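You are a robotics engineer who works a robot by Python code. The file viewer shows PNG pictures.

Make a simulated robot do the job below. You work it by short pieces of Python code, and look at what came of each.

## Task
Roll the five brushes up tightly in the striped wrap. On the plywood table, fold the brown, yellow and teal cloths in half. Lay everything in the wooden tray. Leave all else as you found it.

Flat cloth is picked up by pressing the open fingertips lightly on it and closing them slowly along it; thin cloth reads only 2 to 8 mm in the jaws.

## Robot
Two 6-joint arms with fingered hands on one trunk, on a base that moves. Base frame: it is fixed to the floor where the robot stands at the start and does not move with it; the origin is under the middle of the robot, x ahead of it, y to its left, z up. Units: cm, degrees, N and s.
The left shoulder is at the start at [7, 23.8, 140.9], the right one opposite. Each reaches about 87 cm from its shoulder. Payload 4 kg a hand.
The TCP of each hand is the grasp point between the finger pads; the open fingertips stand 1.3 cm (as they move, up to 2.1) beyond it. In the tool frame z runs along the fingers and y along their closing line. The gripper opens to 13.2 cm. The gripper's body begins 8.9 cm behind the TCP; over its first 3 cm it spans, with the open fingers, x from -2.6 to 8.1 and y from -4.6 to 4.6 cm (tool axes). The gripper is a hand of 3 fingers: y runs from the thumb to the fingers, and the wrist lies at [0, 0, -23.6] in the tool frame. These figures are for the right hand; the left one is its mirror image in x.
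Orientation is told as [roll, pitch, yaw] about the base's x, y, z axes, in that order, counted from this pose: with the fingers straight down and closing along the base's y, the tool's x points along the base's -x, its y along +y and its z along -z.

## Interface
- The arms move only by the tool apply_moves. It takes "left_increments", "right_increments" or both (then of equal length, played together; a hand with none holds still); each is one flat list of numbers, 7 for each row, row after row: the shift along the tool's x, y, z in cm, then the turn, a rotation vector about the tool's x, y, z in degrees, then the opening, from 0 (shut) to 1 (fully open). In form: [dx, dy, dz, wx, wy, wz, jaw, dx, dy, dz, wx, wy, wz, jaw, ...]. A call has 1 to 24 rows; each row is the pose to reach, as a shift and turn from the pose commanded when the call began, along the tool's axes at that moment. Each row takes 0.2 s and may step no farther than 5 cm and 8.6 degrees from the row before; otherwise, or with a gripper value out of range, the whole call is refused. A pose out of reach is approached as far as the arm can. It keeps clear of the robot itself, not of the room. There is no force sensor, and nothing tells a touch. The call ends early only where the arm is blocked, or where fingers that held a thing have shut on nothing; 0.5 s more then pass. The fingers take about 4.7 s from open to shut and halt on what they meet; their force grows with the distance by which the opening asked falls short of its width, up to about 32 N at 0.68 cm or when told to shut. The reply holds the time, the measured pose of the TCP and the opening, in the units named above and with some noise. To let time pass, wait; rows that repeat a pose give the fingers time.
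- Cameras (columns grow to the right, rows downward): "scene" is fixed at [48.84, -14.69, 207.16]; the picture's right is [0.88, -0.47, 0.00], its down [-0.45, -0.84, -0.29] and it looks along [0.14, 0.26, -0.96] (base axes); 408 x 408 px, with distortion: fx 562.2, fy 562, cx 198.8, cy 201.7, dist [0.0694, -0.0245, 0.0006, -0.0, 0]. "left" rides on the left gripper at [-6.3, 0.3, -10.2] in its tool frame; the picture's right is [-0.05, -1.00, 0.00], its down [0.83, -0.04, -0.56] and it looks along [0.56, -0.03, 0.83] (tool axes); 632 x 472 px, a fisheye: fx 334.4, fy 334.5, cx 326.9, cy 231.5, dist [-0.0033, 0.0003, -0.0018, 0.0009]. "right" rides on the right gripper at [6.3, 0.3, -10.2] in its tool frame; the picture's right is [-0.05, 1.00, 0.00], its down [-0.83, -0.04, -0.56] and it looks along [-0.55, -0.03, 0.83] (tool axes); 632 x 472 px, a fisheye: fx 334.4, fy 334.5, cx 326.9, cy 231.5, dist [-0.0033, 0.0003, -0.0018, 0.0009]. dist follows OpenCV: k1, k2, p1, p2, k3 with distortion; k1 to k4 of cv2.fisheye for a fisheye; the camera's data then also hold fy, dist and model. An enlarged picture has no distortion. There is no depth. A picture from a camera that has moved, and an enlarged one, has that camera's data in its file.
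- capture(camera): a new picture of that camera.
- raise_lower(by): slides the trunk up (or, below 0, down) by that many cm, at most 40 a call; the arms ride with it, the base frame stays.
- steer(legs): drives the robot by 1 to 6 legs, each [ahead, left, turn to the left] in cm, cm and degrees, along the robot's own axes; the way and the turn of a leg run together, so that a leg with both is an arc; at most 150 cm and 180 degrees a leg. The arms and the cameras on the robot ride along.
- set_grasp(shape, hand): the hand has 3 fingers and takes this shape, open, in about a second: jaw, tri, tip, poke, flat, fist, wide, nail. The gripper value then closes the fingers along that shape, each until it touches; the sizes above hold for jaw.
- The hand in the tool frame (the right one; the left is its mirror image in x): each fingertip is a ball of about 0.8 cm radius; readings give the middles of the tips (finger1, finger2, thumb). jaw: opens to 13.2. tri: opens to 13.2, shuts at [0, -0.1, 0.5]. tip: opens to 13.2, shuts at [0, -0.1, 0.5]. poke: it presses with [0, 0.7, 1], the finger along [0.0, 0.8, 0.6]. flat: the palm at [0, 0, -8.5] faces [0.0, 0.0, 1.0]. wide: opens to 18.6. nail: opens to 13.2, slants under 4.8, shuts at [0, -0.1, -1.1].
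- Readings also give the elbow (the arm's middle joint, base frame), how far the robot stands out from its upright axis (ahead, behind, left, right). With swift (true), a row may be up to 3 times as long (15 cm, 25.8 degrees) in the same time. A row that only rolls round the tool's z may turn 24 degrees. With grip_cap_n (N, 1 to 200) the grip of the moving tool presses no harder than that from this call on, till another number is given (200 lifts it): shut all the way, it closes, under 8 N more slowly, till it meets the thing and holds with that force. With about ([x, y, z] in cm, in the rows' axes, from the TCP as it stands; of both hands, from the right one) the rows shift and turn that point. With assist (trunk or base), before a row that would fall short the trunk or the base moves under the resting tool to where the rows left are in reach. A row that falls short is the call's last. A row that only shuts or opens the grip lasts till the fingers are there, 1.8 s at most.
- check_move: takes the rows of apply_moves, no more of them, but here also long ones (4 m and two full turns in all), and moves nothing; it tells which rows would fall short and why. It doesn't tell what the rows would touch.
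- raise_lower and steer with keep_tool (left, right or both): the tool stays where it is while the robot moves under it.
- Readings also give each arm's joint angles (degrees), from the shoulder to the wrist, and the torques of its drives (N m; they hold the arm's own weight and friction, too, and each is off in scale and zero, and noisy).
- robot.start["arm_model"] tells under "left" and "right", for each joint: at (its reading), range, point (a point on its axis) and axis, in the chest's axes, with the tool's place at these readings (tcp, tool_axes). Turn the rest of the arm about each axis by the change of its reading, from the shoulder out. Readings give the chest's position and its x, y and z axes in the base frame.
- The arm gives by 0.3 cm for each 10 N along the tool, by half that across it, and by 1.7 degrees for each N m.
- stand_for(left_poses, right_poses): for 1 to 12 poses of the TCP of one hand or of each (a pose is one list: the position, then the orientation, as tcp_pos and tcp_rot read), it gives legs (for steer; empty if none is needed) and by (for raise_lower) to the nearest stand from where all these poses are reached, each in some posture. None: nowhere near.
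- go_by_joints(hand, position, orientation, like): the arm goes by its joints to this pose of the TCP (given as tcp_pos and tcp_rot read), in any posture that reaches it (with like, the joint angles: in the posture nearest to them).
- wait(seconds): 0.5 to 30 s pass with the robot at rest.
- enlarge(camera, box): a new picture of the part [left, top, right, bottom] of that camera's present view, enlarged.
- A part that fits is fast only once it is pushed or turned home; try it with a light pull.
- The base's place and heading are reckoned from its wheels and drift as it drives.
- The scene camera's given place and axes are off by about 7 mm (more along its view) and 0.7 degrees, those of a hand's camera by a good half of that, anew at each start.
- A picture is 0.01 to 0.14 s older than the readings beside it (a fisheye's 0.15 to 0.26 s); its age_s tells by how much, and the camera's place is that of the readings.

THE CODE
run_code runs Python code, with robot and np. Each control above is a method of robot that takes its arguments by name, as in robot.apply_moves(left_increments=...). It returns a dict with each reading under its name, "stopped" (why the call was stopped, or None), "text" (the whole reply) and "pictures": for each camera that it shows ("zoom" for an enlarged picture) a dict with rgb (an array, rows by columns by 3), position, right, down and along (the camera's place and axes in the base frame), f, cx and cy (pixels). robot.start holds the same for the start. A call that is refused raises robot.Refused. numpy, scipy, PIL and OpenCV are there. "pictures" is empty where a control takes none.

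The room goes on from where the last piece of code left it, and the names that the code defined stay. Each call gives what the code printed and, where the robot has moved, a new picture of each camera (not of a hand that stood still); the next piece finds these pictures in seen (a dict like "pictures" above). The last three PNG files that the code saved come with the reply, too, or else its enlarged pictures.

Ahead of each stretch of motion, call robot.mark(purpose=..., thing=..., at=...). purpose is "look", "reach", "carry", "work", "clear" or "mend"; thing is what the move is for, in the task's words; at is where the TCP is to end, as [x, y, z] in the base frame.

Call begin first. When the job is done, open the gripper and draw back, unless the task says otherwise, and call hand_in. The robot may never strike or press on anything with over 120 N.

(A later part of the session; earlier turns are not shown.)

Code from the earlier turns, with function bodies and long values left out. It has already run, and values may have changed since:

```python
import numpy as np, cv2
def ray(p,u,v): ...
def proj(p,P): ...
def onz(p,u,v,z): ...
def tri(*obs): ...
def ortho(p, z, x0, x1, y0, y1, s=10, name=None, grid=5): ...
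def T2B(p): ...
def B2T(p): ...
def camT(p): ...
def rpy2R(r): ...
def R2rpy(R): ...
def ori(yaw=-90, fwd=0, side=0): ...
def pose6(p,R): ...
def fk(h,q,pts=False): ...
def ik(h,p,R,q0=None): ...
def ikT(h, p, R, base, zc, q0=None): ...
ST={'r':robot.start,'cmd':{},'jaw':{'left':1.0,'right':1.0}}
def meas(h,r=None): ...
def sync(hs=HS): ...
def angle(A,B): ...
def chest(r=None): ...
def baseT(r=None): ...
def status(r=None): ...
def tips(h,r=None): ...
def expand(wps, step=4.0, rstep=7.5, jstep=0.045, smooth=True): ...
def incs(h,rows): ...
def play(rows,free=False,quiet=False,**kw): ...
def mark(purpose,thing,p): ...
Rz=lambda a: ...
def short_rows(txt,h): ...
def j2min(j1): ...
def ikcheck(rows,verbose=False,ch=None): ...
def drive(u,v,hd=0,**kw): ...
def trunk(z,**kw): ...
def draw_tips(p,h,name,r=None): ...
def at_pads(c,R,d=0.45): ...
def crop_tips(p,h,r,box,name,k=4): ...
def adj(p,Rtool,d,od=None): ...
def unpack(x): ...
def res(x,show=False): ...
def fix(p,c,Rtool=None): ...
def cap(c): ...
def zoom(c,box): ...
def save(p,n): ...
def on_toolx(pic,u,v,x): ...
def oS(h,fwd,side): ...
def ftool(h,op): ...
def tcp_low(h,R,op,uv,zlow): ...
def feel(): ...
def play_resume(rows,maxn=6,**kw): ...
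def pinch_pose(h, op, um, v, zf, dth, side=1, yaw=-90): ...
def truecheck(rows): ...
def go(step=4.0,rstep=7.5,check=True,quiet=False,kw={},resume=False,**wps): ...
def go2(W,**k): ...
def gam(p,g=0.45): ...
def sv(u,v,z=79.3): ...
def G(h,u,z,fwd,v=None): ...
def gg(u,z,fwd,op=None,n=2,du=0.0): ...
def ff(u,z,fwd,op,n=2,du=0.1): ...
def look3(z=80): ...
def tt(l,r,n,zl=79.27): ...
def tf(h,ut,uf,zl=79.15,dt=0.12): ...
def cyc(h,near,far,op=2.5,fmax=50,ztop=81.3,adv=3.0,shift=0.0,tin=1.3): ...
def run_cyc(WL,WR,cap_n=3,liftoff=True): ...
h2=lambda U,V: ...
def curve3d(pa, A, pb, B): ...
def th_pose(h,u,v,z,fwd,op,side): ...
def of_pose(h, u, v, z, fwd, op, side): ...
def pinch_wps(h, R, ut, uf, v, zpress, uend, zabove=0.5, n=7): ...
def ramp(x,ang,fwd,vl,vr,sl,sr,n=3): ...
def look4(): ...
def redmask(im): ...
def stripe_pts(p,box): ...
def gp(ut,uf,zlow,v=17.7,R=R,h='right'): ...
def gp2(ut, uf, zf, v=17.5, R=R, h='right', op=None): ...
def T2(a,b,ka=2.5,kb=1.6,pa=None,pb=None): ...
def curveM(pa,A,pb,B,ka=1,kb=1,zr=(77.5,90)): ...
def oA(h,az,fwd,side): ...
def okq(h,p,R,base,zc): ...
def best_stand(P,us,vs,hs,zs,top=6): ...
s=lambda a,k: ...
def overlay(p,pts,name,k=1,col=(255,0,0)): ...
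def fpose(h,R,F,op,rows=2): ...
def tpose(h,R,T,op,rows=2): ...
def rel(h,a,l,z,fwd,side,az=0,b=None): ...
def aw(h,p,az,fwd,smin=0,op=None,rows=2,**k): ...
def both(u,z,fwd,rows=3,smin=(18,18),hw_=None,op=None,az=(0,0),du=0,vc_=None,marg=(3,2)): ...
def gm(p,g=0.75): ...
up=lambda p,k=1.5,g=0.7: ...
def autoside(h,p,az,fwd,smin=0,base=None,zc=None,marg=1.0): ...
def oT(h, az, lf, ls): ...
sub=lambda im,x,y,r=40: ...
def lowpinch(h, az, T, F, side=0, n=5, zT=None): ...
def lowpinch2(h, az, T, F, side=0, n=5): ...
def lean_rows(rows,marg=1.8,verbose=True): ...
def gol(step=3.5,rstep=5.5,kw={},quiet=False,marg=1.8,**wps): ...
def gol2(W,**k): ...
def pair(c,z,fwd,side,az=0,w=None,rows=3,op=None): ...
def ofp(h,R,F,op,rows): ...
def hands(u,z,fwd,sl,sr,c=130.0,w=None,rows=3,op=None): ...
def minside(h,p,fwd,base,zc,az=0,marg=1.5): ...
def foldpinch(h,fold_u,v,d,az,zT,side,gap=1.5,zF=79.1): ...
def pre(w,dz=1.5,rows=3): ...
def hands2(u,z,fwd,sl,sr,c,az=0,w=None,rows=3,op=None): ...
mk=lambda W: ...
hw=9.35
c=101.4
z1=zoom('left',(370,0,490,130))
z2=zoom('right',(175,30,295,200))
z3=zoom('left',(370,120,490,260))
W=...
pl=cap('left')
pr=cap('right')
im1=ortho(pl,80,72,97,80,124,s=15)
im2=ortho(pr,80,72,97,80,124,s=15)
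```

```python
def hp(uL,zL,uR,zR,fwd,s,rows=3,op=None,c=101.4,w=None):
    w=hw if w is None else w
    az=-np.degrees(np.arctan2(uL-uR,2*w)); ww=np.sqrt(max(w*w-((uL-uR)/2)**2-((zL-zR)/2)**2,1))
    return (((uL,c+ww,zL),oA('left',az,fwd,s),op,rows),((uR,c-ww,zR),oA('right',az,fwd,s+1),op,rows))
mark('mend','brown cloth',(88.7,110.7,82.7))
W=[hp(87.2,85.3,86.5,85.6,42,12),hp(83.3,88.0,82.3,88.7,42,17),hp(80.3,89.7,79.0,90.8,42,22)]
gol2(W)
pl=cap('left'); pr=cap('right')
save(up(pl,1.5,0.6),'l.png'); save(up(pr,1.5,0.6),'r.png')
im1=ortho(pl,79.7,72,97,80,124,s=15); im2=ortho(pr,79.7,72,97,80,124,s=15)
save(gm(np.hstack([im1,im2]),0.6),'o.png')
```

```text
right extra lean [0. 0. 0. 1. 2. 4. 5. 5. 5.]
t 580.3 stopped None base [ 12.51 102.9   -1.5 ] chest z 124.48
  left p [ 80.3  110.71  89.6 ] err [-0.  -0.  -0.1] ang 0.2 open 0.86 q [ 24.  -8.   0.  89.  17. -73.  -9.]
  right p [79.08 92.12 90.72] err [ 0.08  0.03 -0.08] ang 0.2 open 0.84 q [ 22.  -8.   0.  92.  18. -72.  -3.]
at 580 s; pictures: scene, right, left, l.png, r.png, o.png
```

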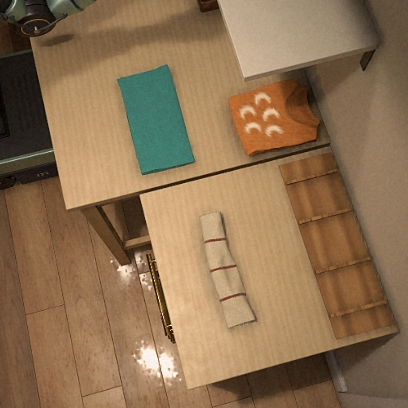

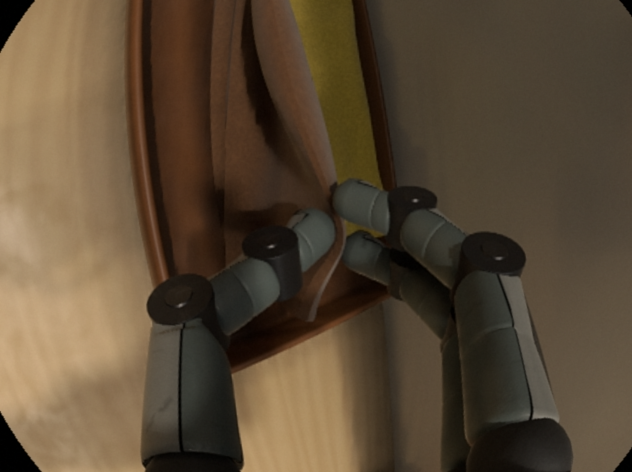

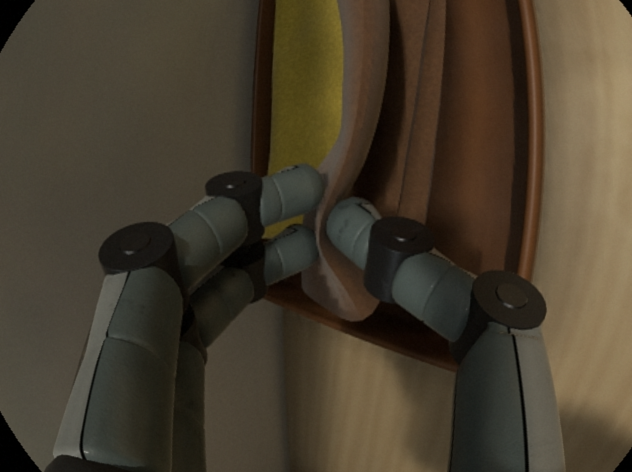

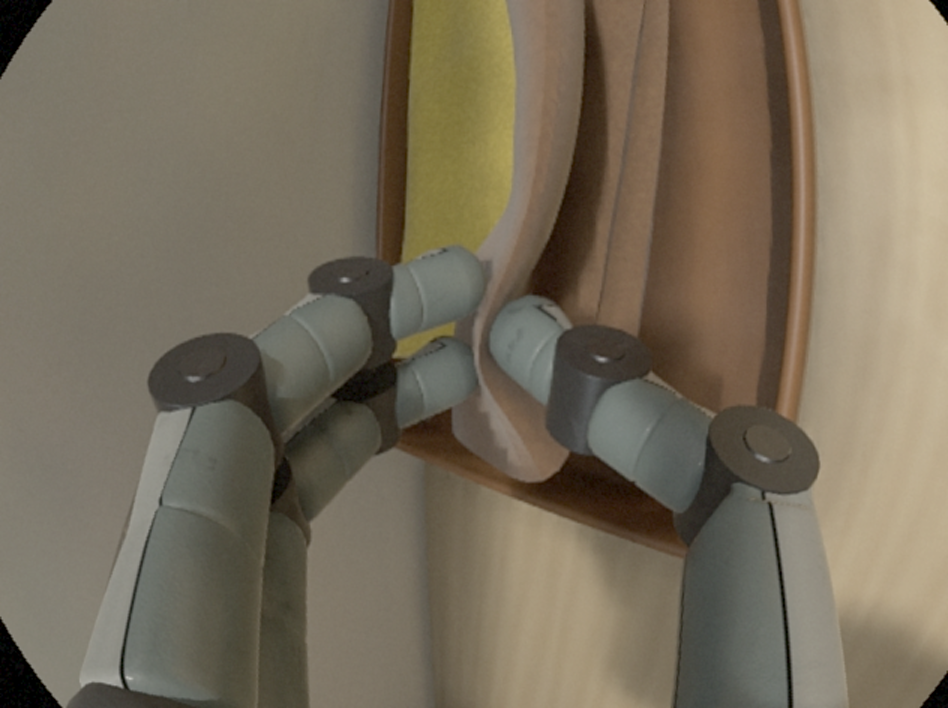

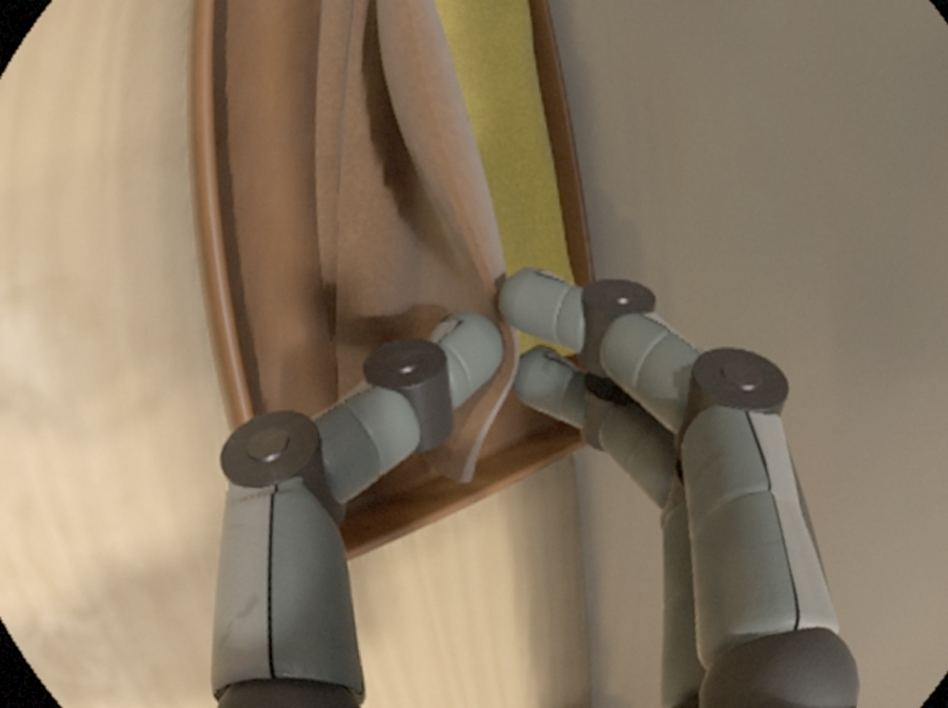

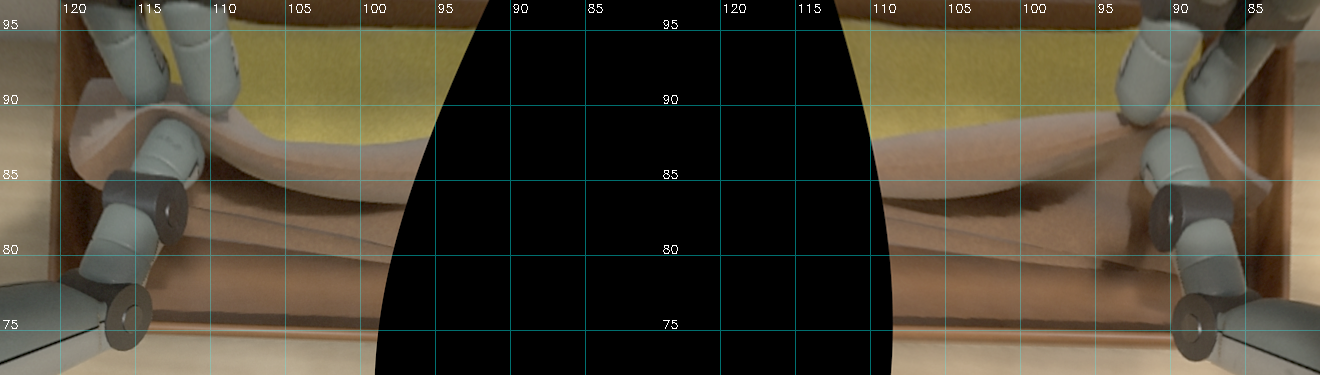

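```python
z1=zoom('left',(350,90,470,240)); z2=zoom('right',(180,0,300,130))
save(up(z1,1.3,0.5),'z1.png'); save(up(z2,1.3,0.5),'z2.png')
```

```text
at 584 s; pictures: z1.png, z2.png
```

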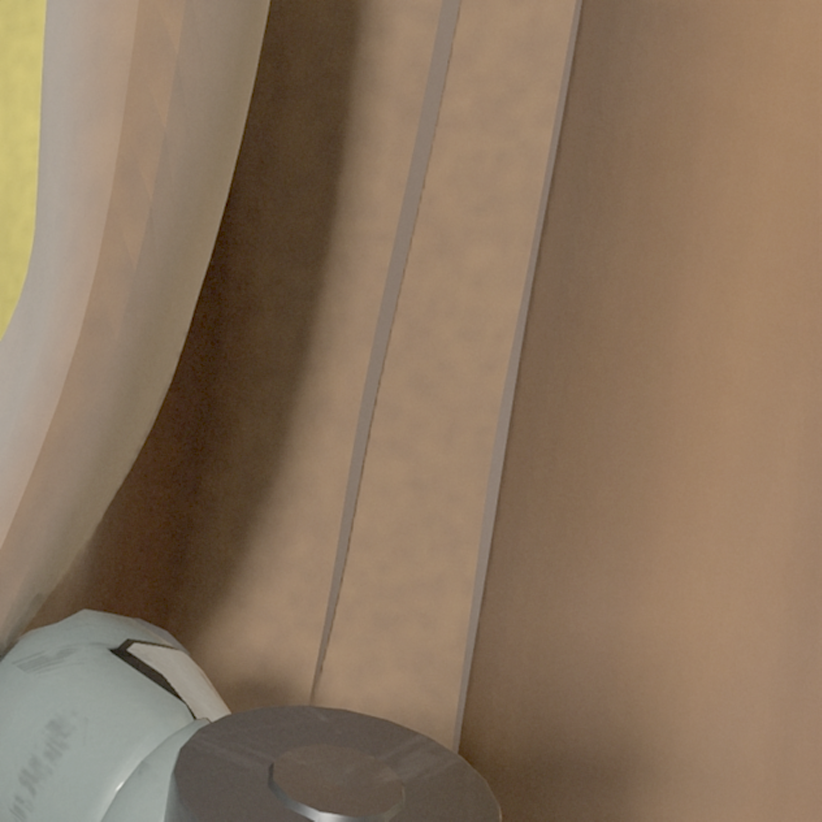

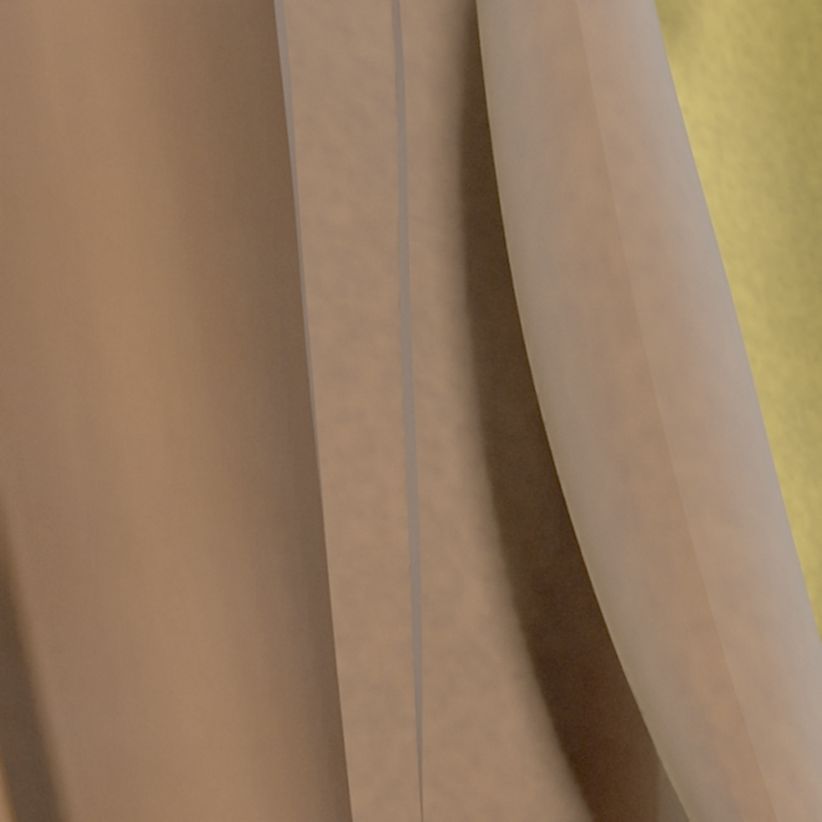

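```python
W=[hp(80.3,91.5,79.2,91.8,38,24,rows=3)]
print([(w[0]-23.6*w[1][:,2]).round(1) for w in W[0]])
gol2(W)
pl=cap('left'); pr=cap('right')
z1=zoom('left',(350,60,490,240)); z2=zoom('right',(170,60,310,300))
save(up(z1,1.3,0.5),'z1.png'); save(up(z2,1.3,0.5),'z2.png')
im1=ortho(pl,79.7,72,97,80,124,s=15); im2=ortho(pr,79.7,72,97,80,124,s=15)
save(gm(np.hstack([im1,im2]),0.6),'o.png')
```

```text
[array([ 67.6, 121.1, 108.5]), array([ 65.5,  82.9, 108.7])]
t 589.3 stopped None base [ 12.51 102.9   -1.5 ] chest z 124.48
  left p [ 80.32 110.74  91.43] err [ 0.02  0.   -0.07] ang 0.2 open 0.86 q [ 28.  -6.   0.  88.  19. -79.  -6.]
  right p [79.21 92.06 91.77] err [ 0.01 -0.01 -0.03] ang 0.2 open 0.82 q [ 26.  -9.   0.  90.  16. -79.  -4.]
at 589 s; pictures: scene, right, left, z1.png, z2.png, o.png
```

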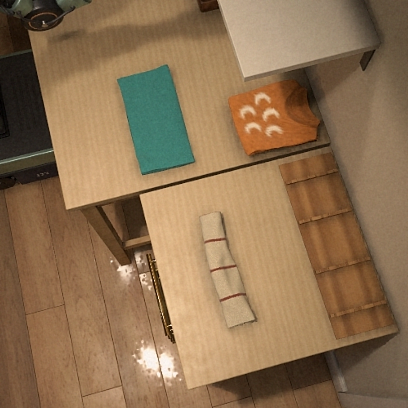

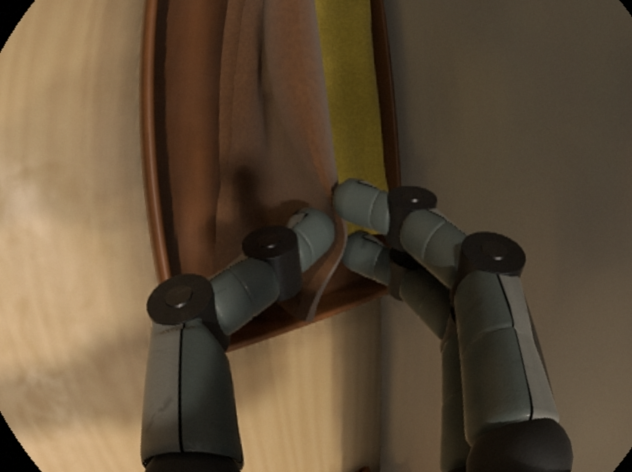

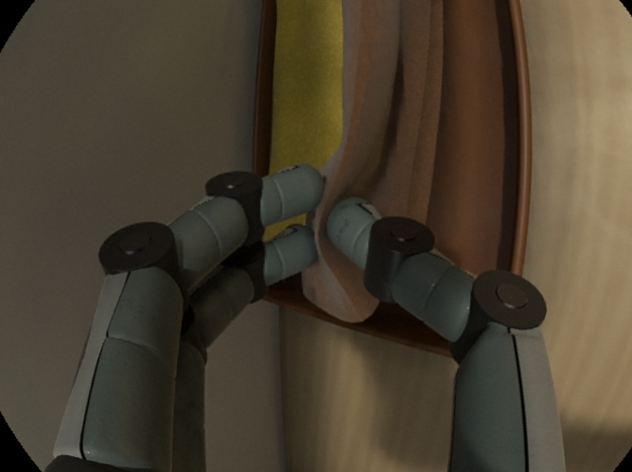

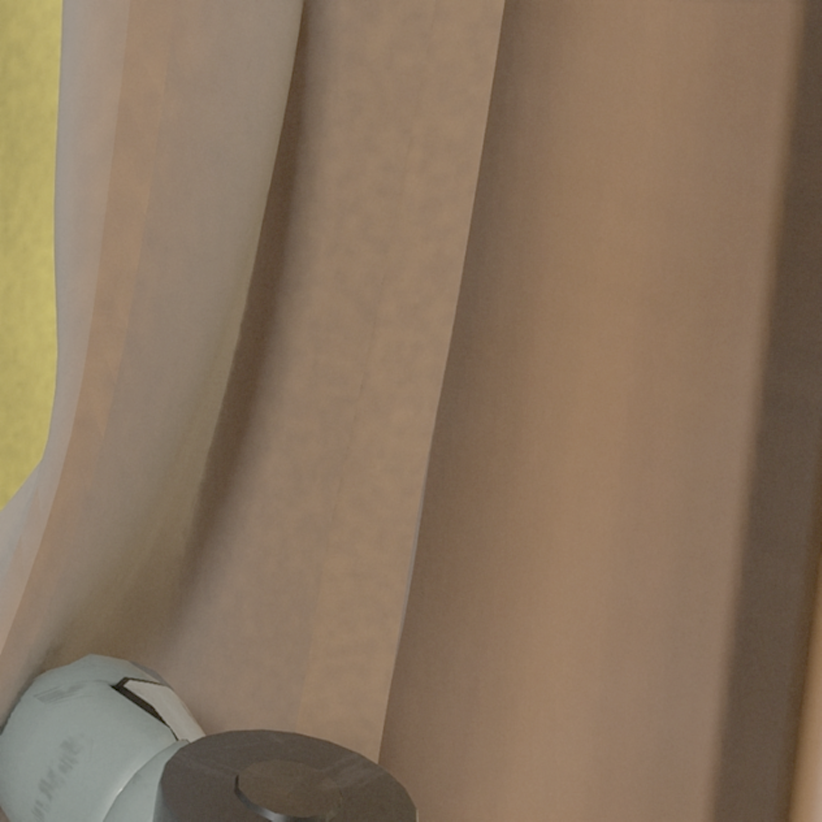

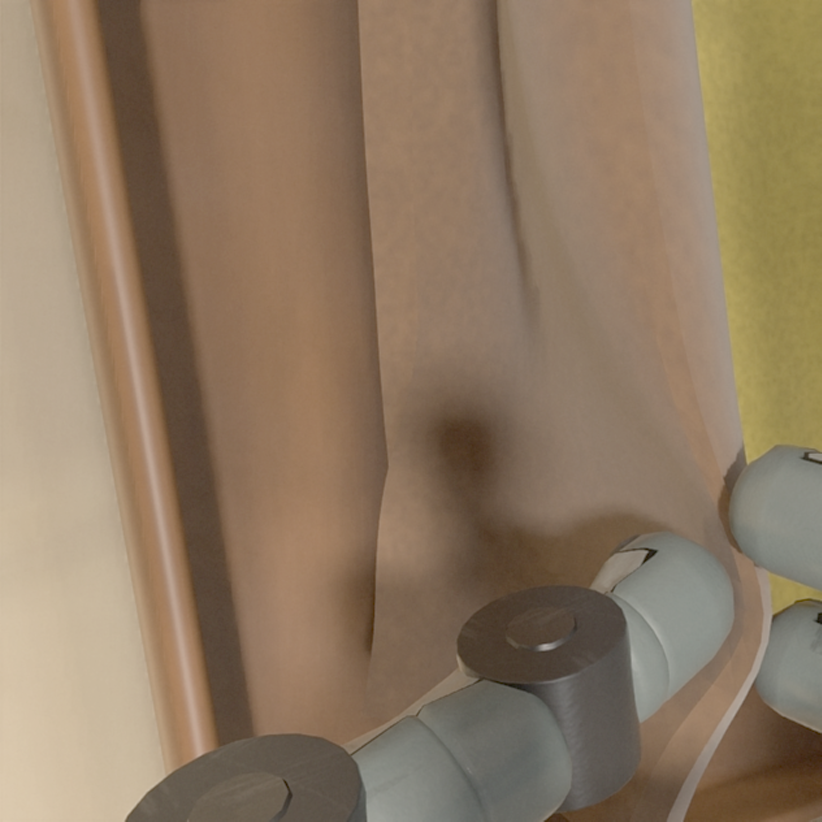

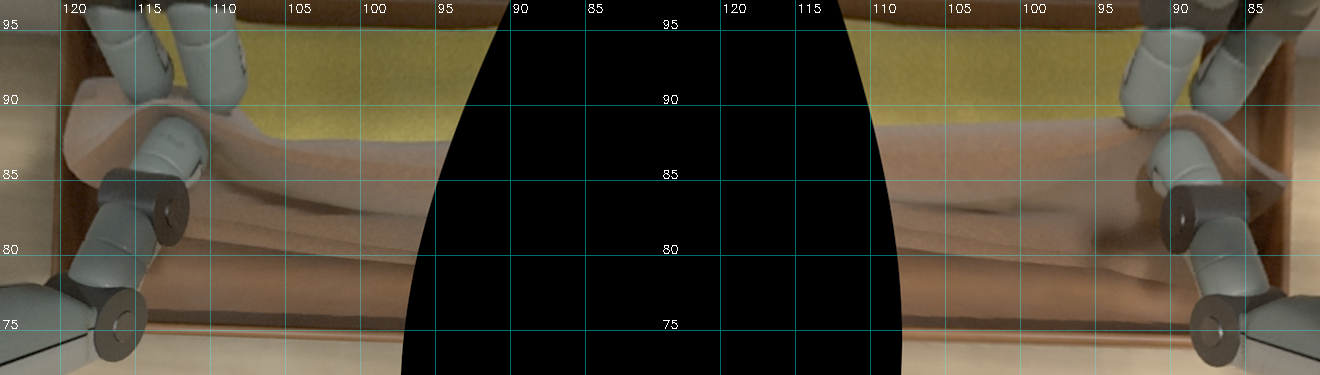

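```python
W=[hp(79.2,90.6,79.2,90.9,39,24,rows=2),hp(79.8,88.9,80.0,89.3,40,23,rows=3),hp(82.8,86.7,82.8,87.0,41,18),hp(86.2,84.5,86.0,84.7,42,13),hp(89.2,82.7,88.7,82.7,42,9)]
gol2(W)
pl=cap('left'); pr=cap('right')
save(up(pl,1.5,0.6),'l.png'); save(up(pr,1.5,0.6),'r.png')
im1=ortho(pl,79.9,72,97,80,124,s=15); im2=ortho(pr,79.9,72,97,80,124,s=15)
save(gm(np.hstack([im1,im2]),0.6),'o.png')
```

```text
left extra lean [0. 0. 1. 1. 2. 2. 2. 0. 0. 0. 0. 0. 0. 0.]
t 592.6 stopped None base [ 12.51 102.9   -1.5 ] chest z 124.48
  left p [ 89.24 110.74  82.66] err [ 0.04 -0.   -0.04] ang 0.1 open 0.86 q [ 39. -11.   0.  53.  -3. -50.   1.]
  right p [88.83 92.13 82.62] err [ 0.13  0.08 -0.08] ang 0.2 open 0.82 q [ 40. -12.   0.  51.  -2. -49.   1.]
at 593 s; pictures: scene, right, left, l.png, r.png, o.png
```

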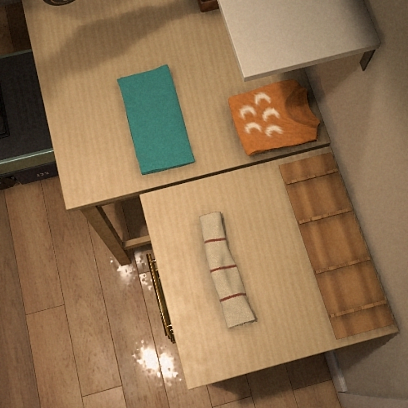

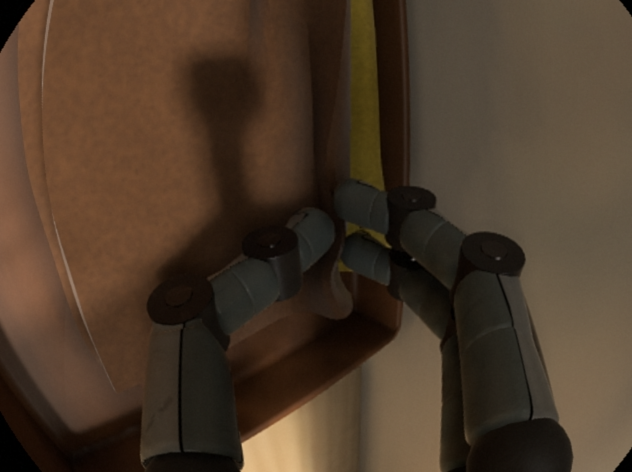

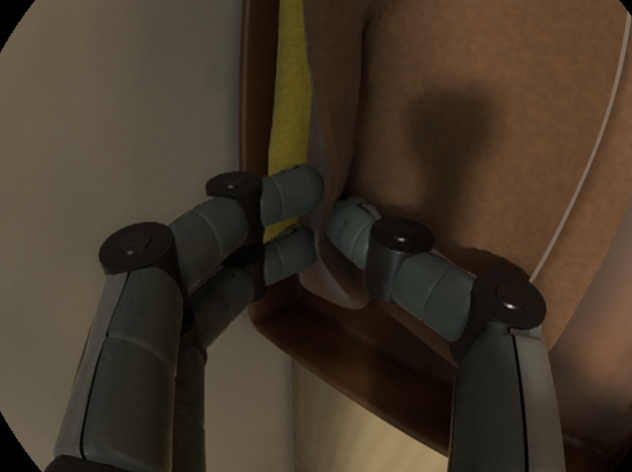

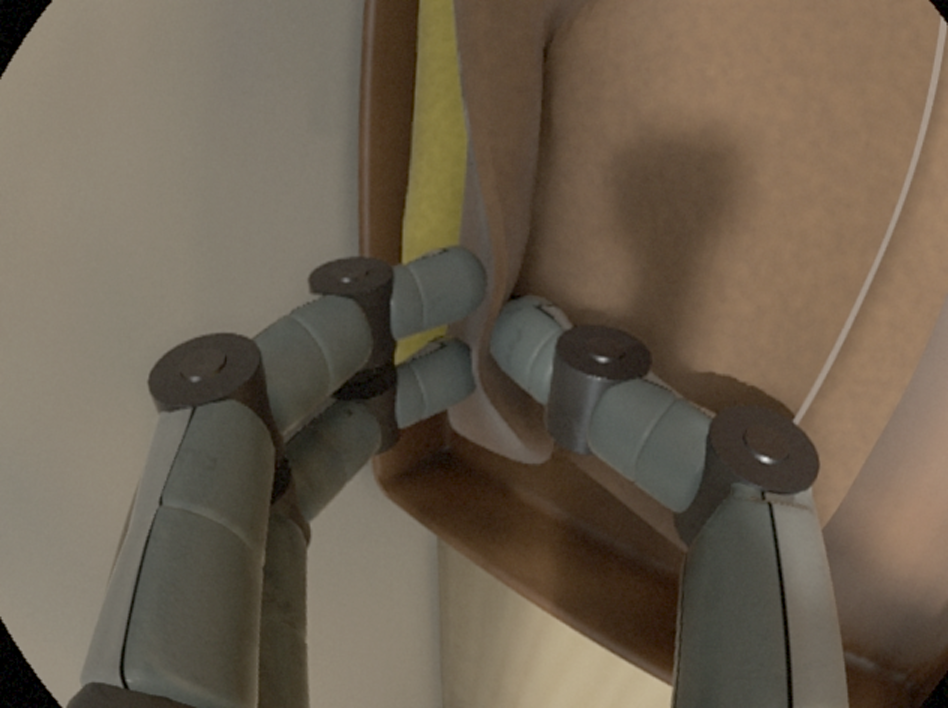

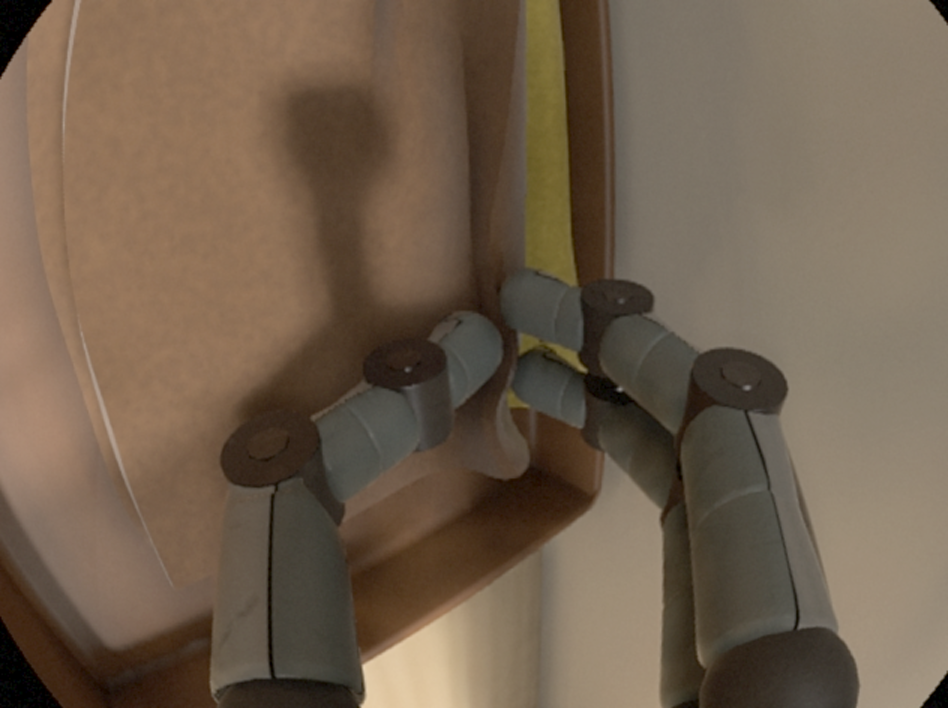

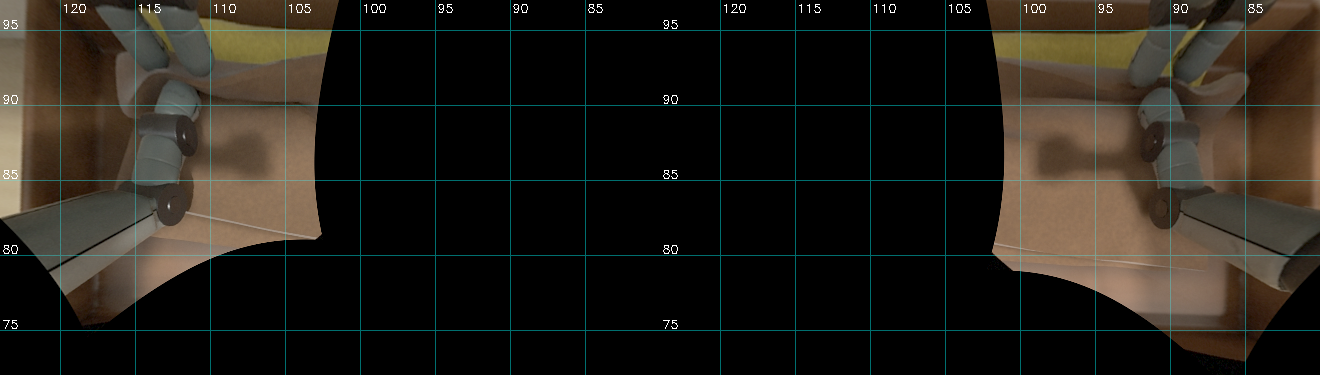

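```python
RLc=ST['cmd']['left'][1]; RRc=ST['cmd']['right'][1]
tl=tips('left')[2]; tr=tips('right')[2]; print(tl,tr)
cl=ST['cmd']['left'][0]; cr=ST['cmd']['right'][0]
WL=[(cl+[0.9,0,-0.1],RLc,None,2),tpose('left',RLc,tl+[0.6,0,0.2],2.2,3),tpose('left',RLc,tl+[-1.0,0,2.0],2.6,2)]
WR=[(cr+[0.6,0,-0.1],RRc,None,2),tpose('right',RRc,tr+[0.3,0,0.2],2.2,3),tpose('right',RRc,tr+[-1.3,0,2.0],2.6,2)]
hw=9.5
W=[hands2(84.5,87.5,39,16,17,101.3,-1.5,rows=2,op=3.0),hands2(77,90,32,22,23,101.3,-1.5,rows=3,op=3.1),hands2(70.5,89,22,25,26,101.3,-1.5,rows=3,op=3.1)]
mark('clear','brown cloth',W[-1][0][0])
gol(left=WL+[w[0] for w in W],right=WR+[w[1] for w in W])
pl=cap('left'); pr=cap('right')
save(up(pl,1.5,0.6),'l.png'); save(up(pr,1.5,0.6),'r.png')
im1=ortho(pl,80,70,99,80,124,s=15); im2=ortho(pr,80,70,99,80,124,s=15)
save(gm(np.hstack([im1,im2]),0.6),'o.png')
```

```text
[ 88.7  110.68  81.84] [88.27 92.25 81.76]
left extra lean [0. 0. 0. 0. 0. 0. 0. 0. 0. 0. 0. 1. 1. 2. 1.]
t 596.2 stopped None base [ 12.51 102.9   -1.5 ] chest z 124.48
  left p [ 70.83 110.83  88.92] err [ 0.08  0.03 -0.08] ang 0.2 open 2.93 q [ 20.  -8.   0.  99.  18. -97.   2.]
  right p [70.31 91.78 88.97] err [ 0.06 -0.02 -0.03] ang 0.3 open 2.95 q [ 20.  -8.   0. 100.  19. -97.   2.]
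at 596 s; pictures: scene, right, left, l.png, r.png, o.png
```

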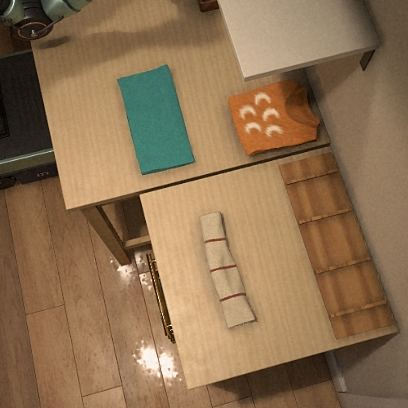

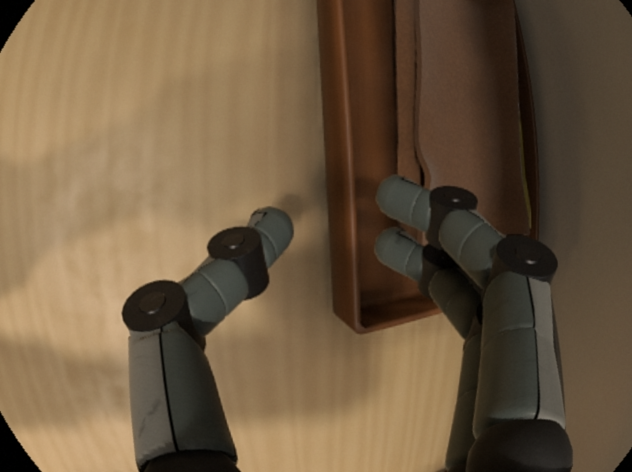

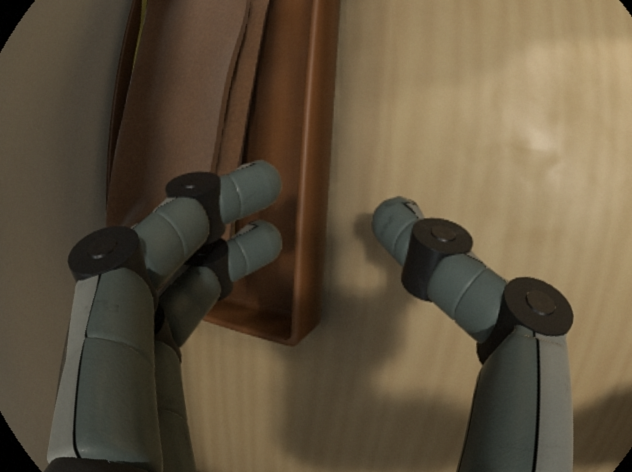

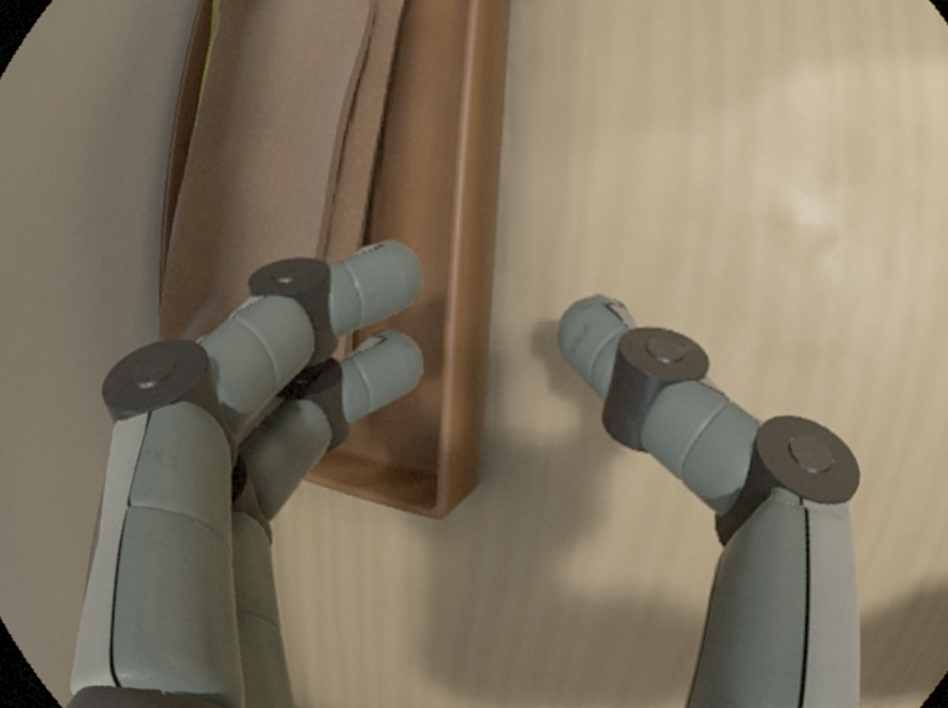

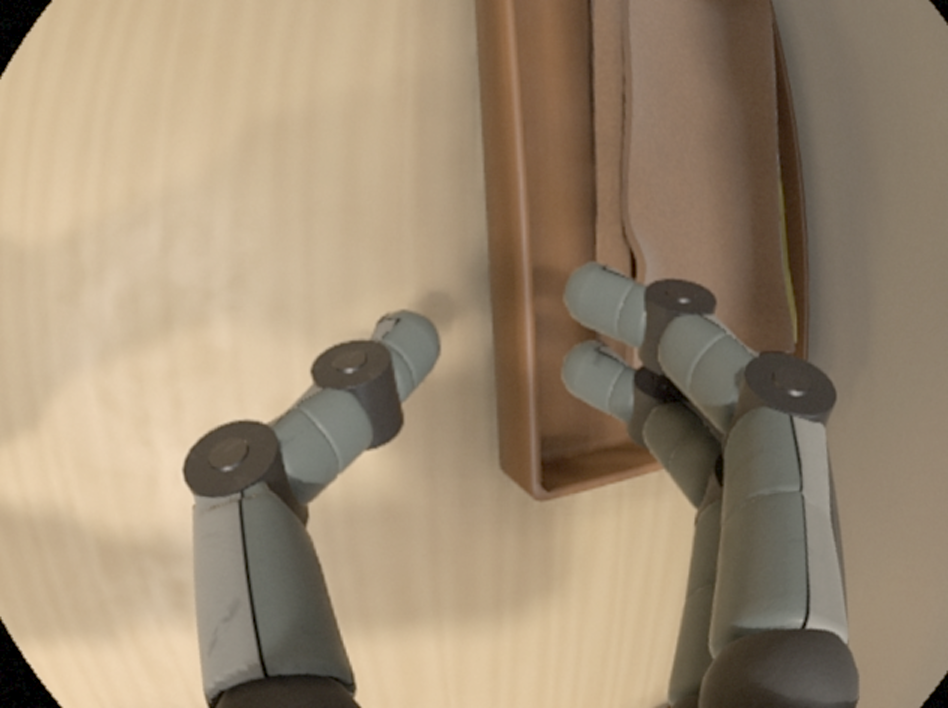

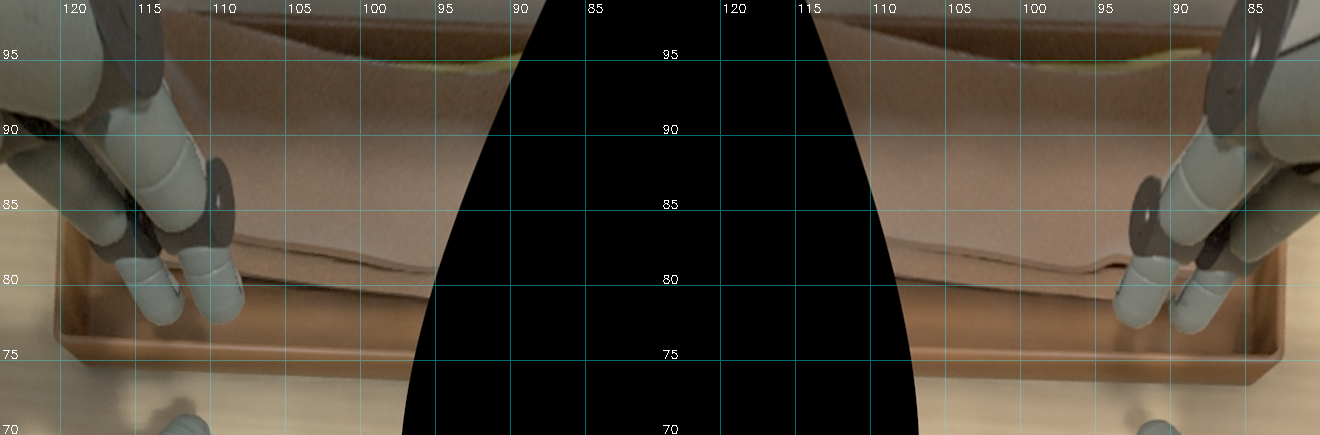

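```python
z1=zoom('left',(90,60,330,300)); z2=zoom('right',(360,90,560,300)); z3=zoom('left',(130,0,290,170))
save(up(z1,1.5,0.5),'z1.png'); save(up(z2,1.5,0.5),'z2.png'); save(up(z3,1.5,0.5),'z3.png')
print(pl['position'],pr['position'])
```

```text
[ 67.04 109.71  99.04] [ 65.76  93.49 100.5 ]
at 596 s; pictures: z1.png, z2.png, z3.png
```

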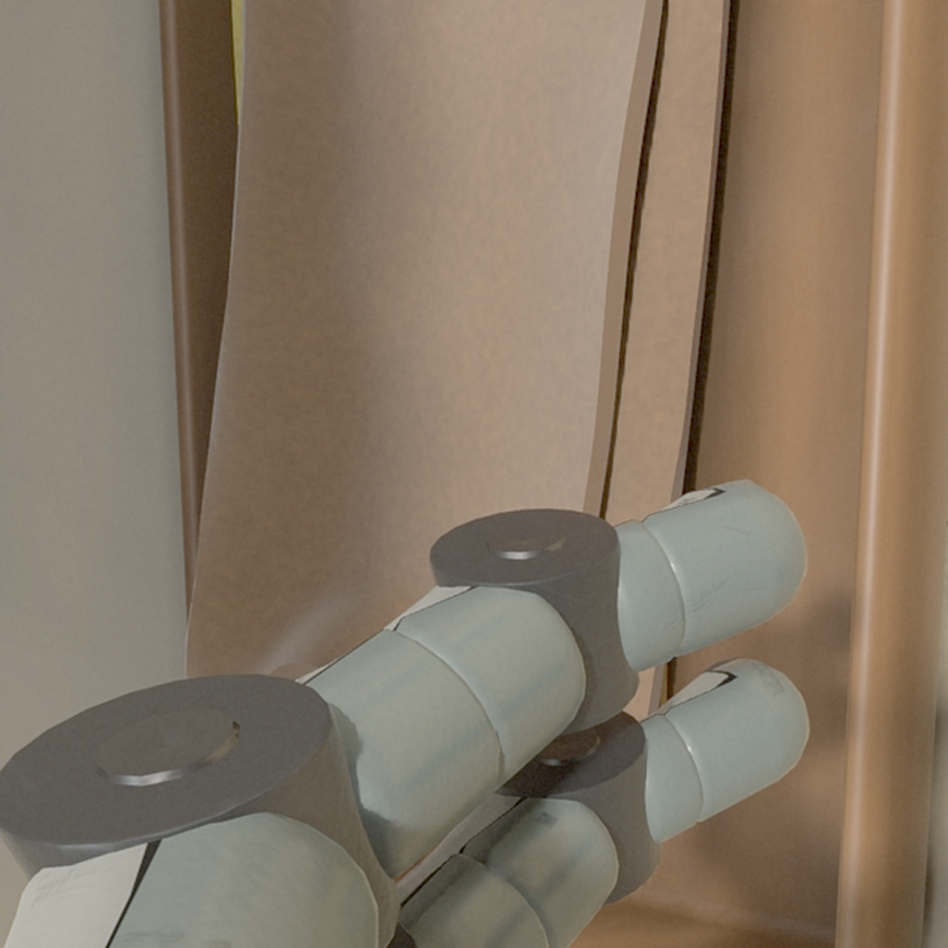

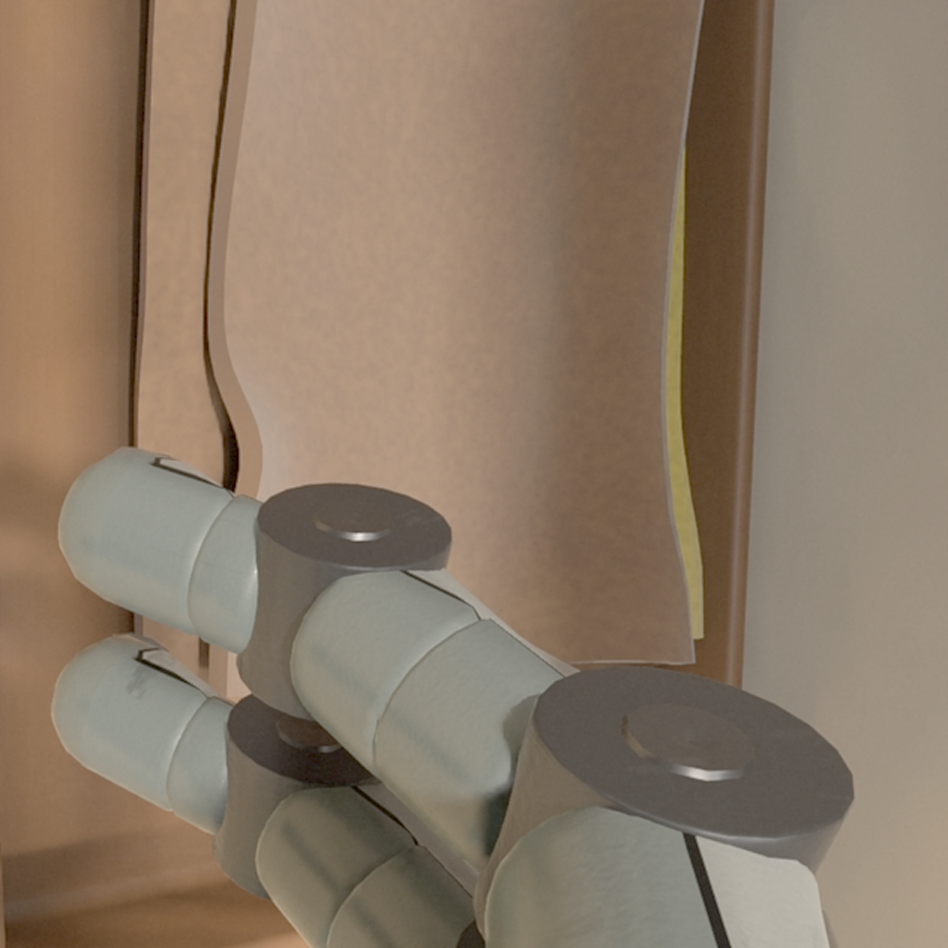

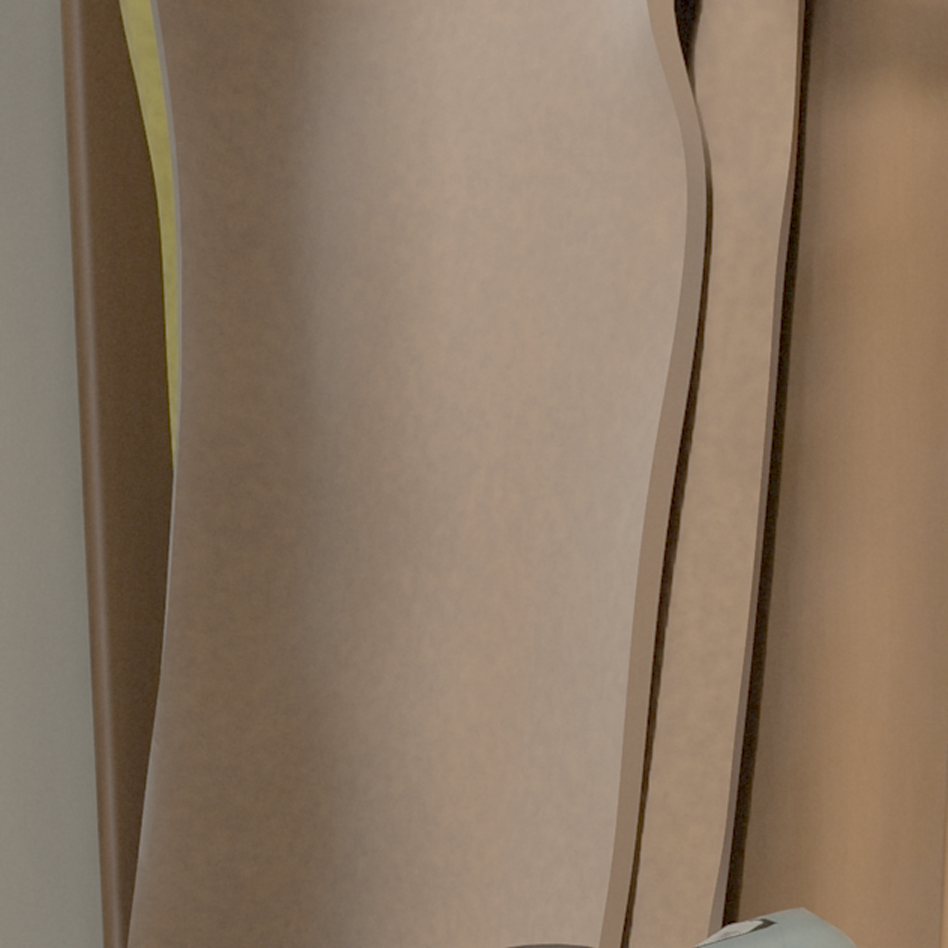

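```python
S=cap('scene')
im=ortho(S,79.0,44,68,38,78,s=20); save(gm(im,0.8),'o.png')
def drive2(pts,**kw):
    b=np.array(baseT(),float); legs=[]
    for (u,v,hd) in pts:
        d=np.array([u-b[0],v-b[1],0]); dl=hd-b[2]
        loc=Rz(-(b[2]+dl/2))@d/np.sinc(np.radians(dl/2)/np.pi)
        legs.append([float(loc[0]),float(loc[1]),float(dl)]); b=np.array([u,v,hd],float)
    r=robot.steer(legs=legs,**kw); ST['r']=r; sync(); status(); return r
```

```text
at 596 s; pictures: o.png
```

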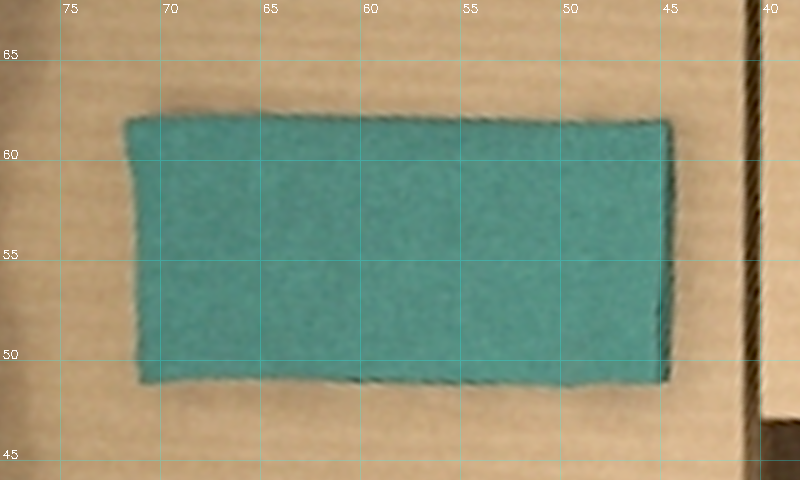

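```python
mark('reach','teal cloth',(60.3,67.4,80))
drive(4.0,58.5,-0.7)
pl=cap('left'); pr=cap('right')
save(up(pl,1.5,0.7),'l.png'); save(up(pr,1.5,0.7),'r.png')
im1=ortho(pl,79.0,45,67,40,76,s=18); im2=ortho(pr,79.0,45,67,40,76,s=18)
save(gm(np.hstack([im1,im2]),0.7),'o.png')
```

```text
t 599.0 stopped None base [ 4.48 58.85 -0.7 ] chest z 124.48
  left p [62.65 68.06 88.93] err [0. 0. 0.] ang 0.0 open 2.93 q [ 20.  -8.   0.  99.  18. -97.   2.]
  right p [62.39 49.   88.99] err [0. 0. 0.] ang 0.0 open 2.95 q [ 20.  -8.   0.  99.  19. -97.   2.]
at 599 s; pictures: scene, right, left, l.png, r.png, o.png
```

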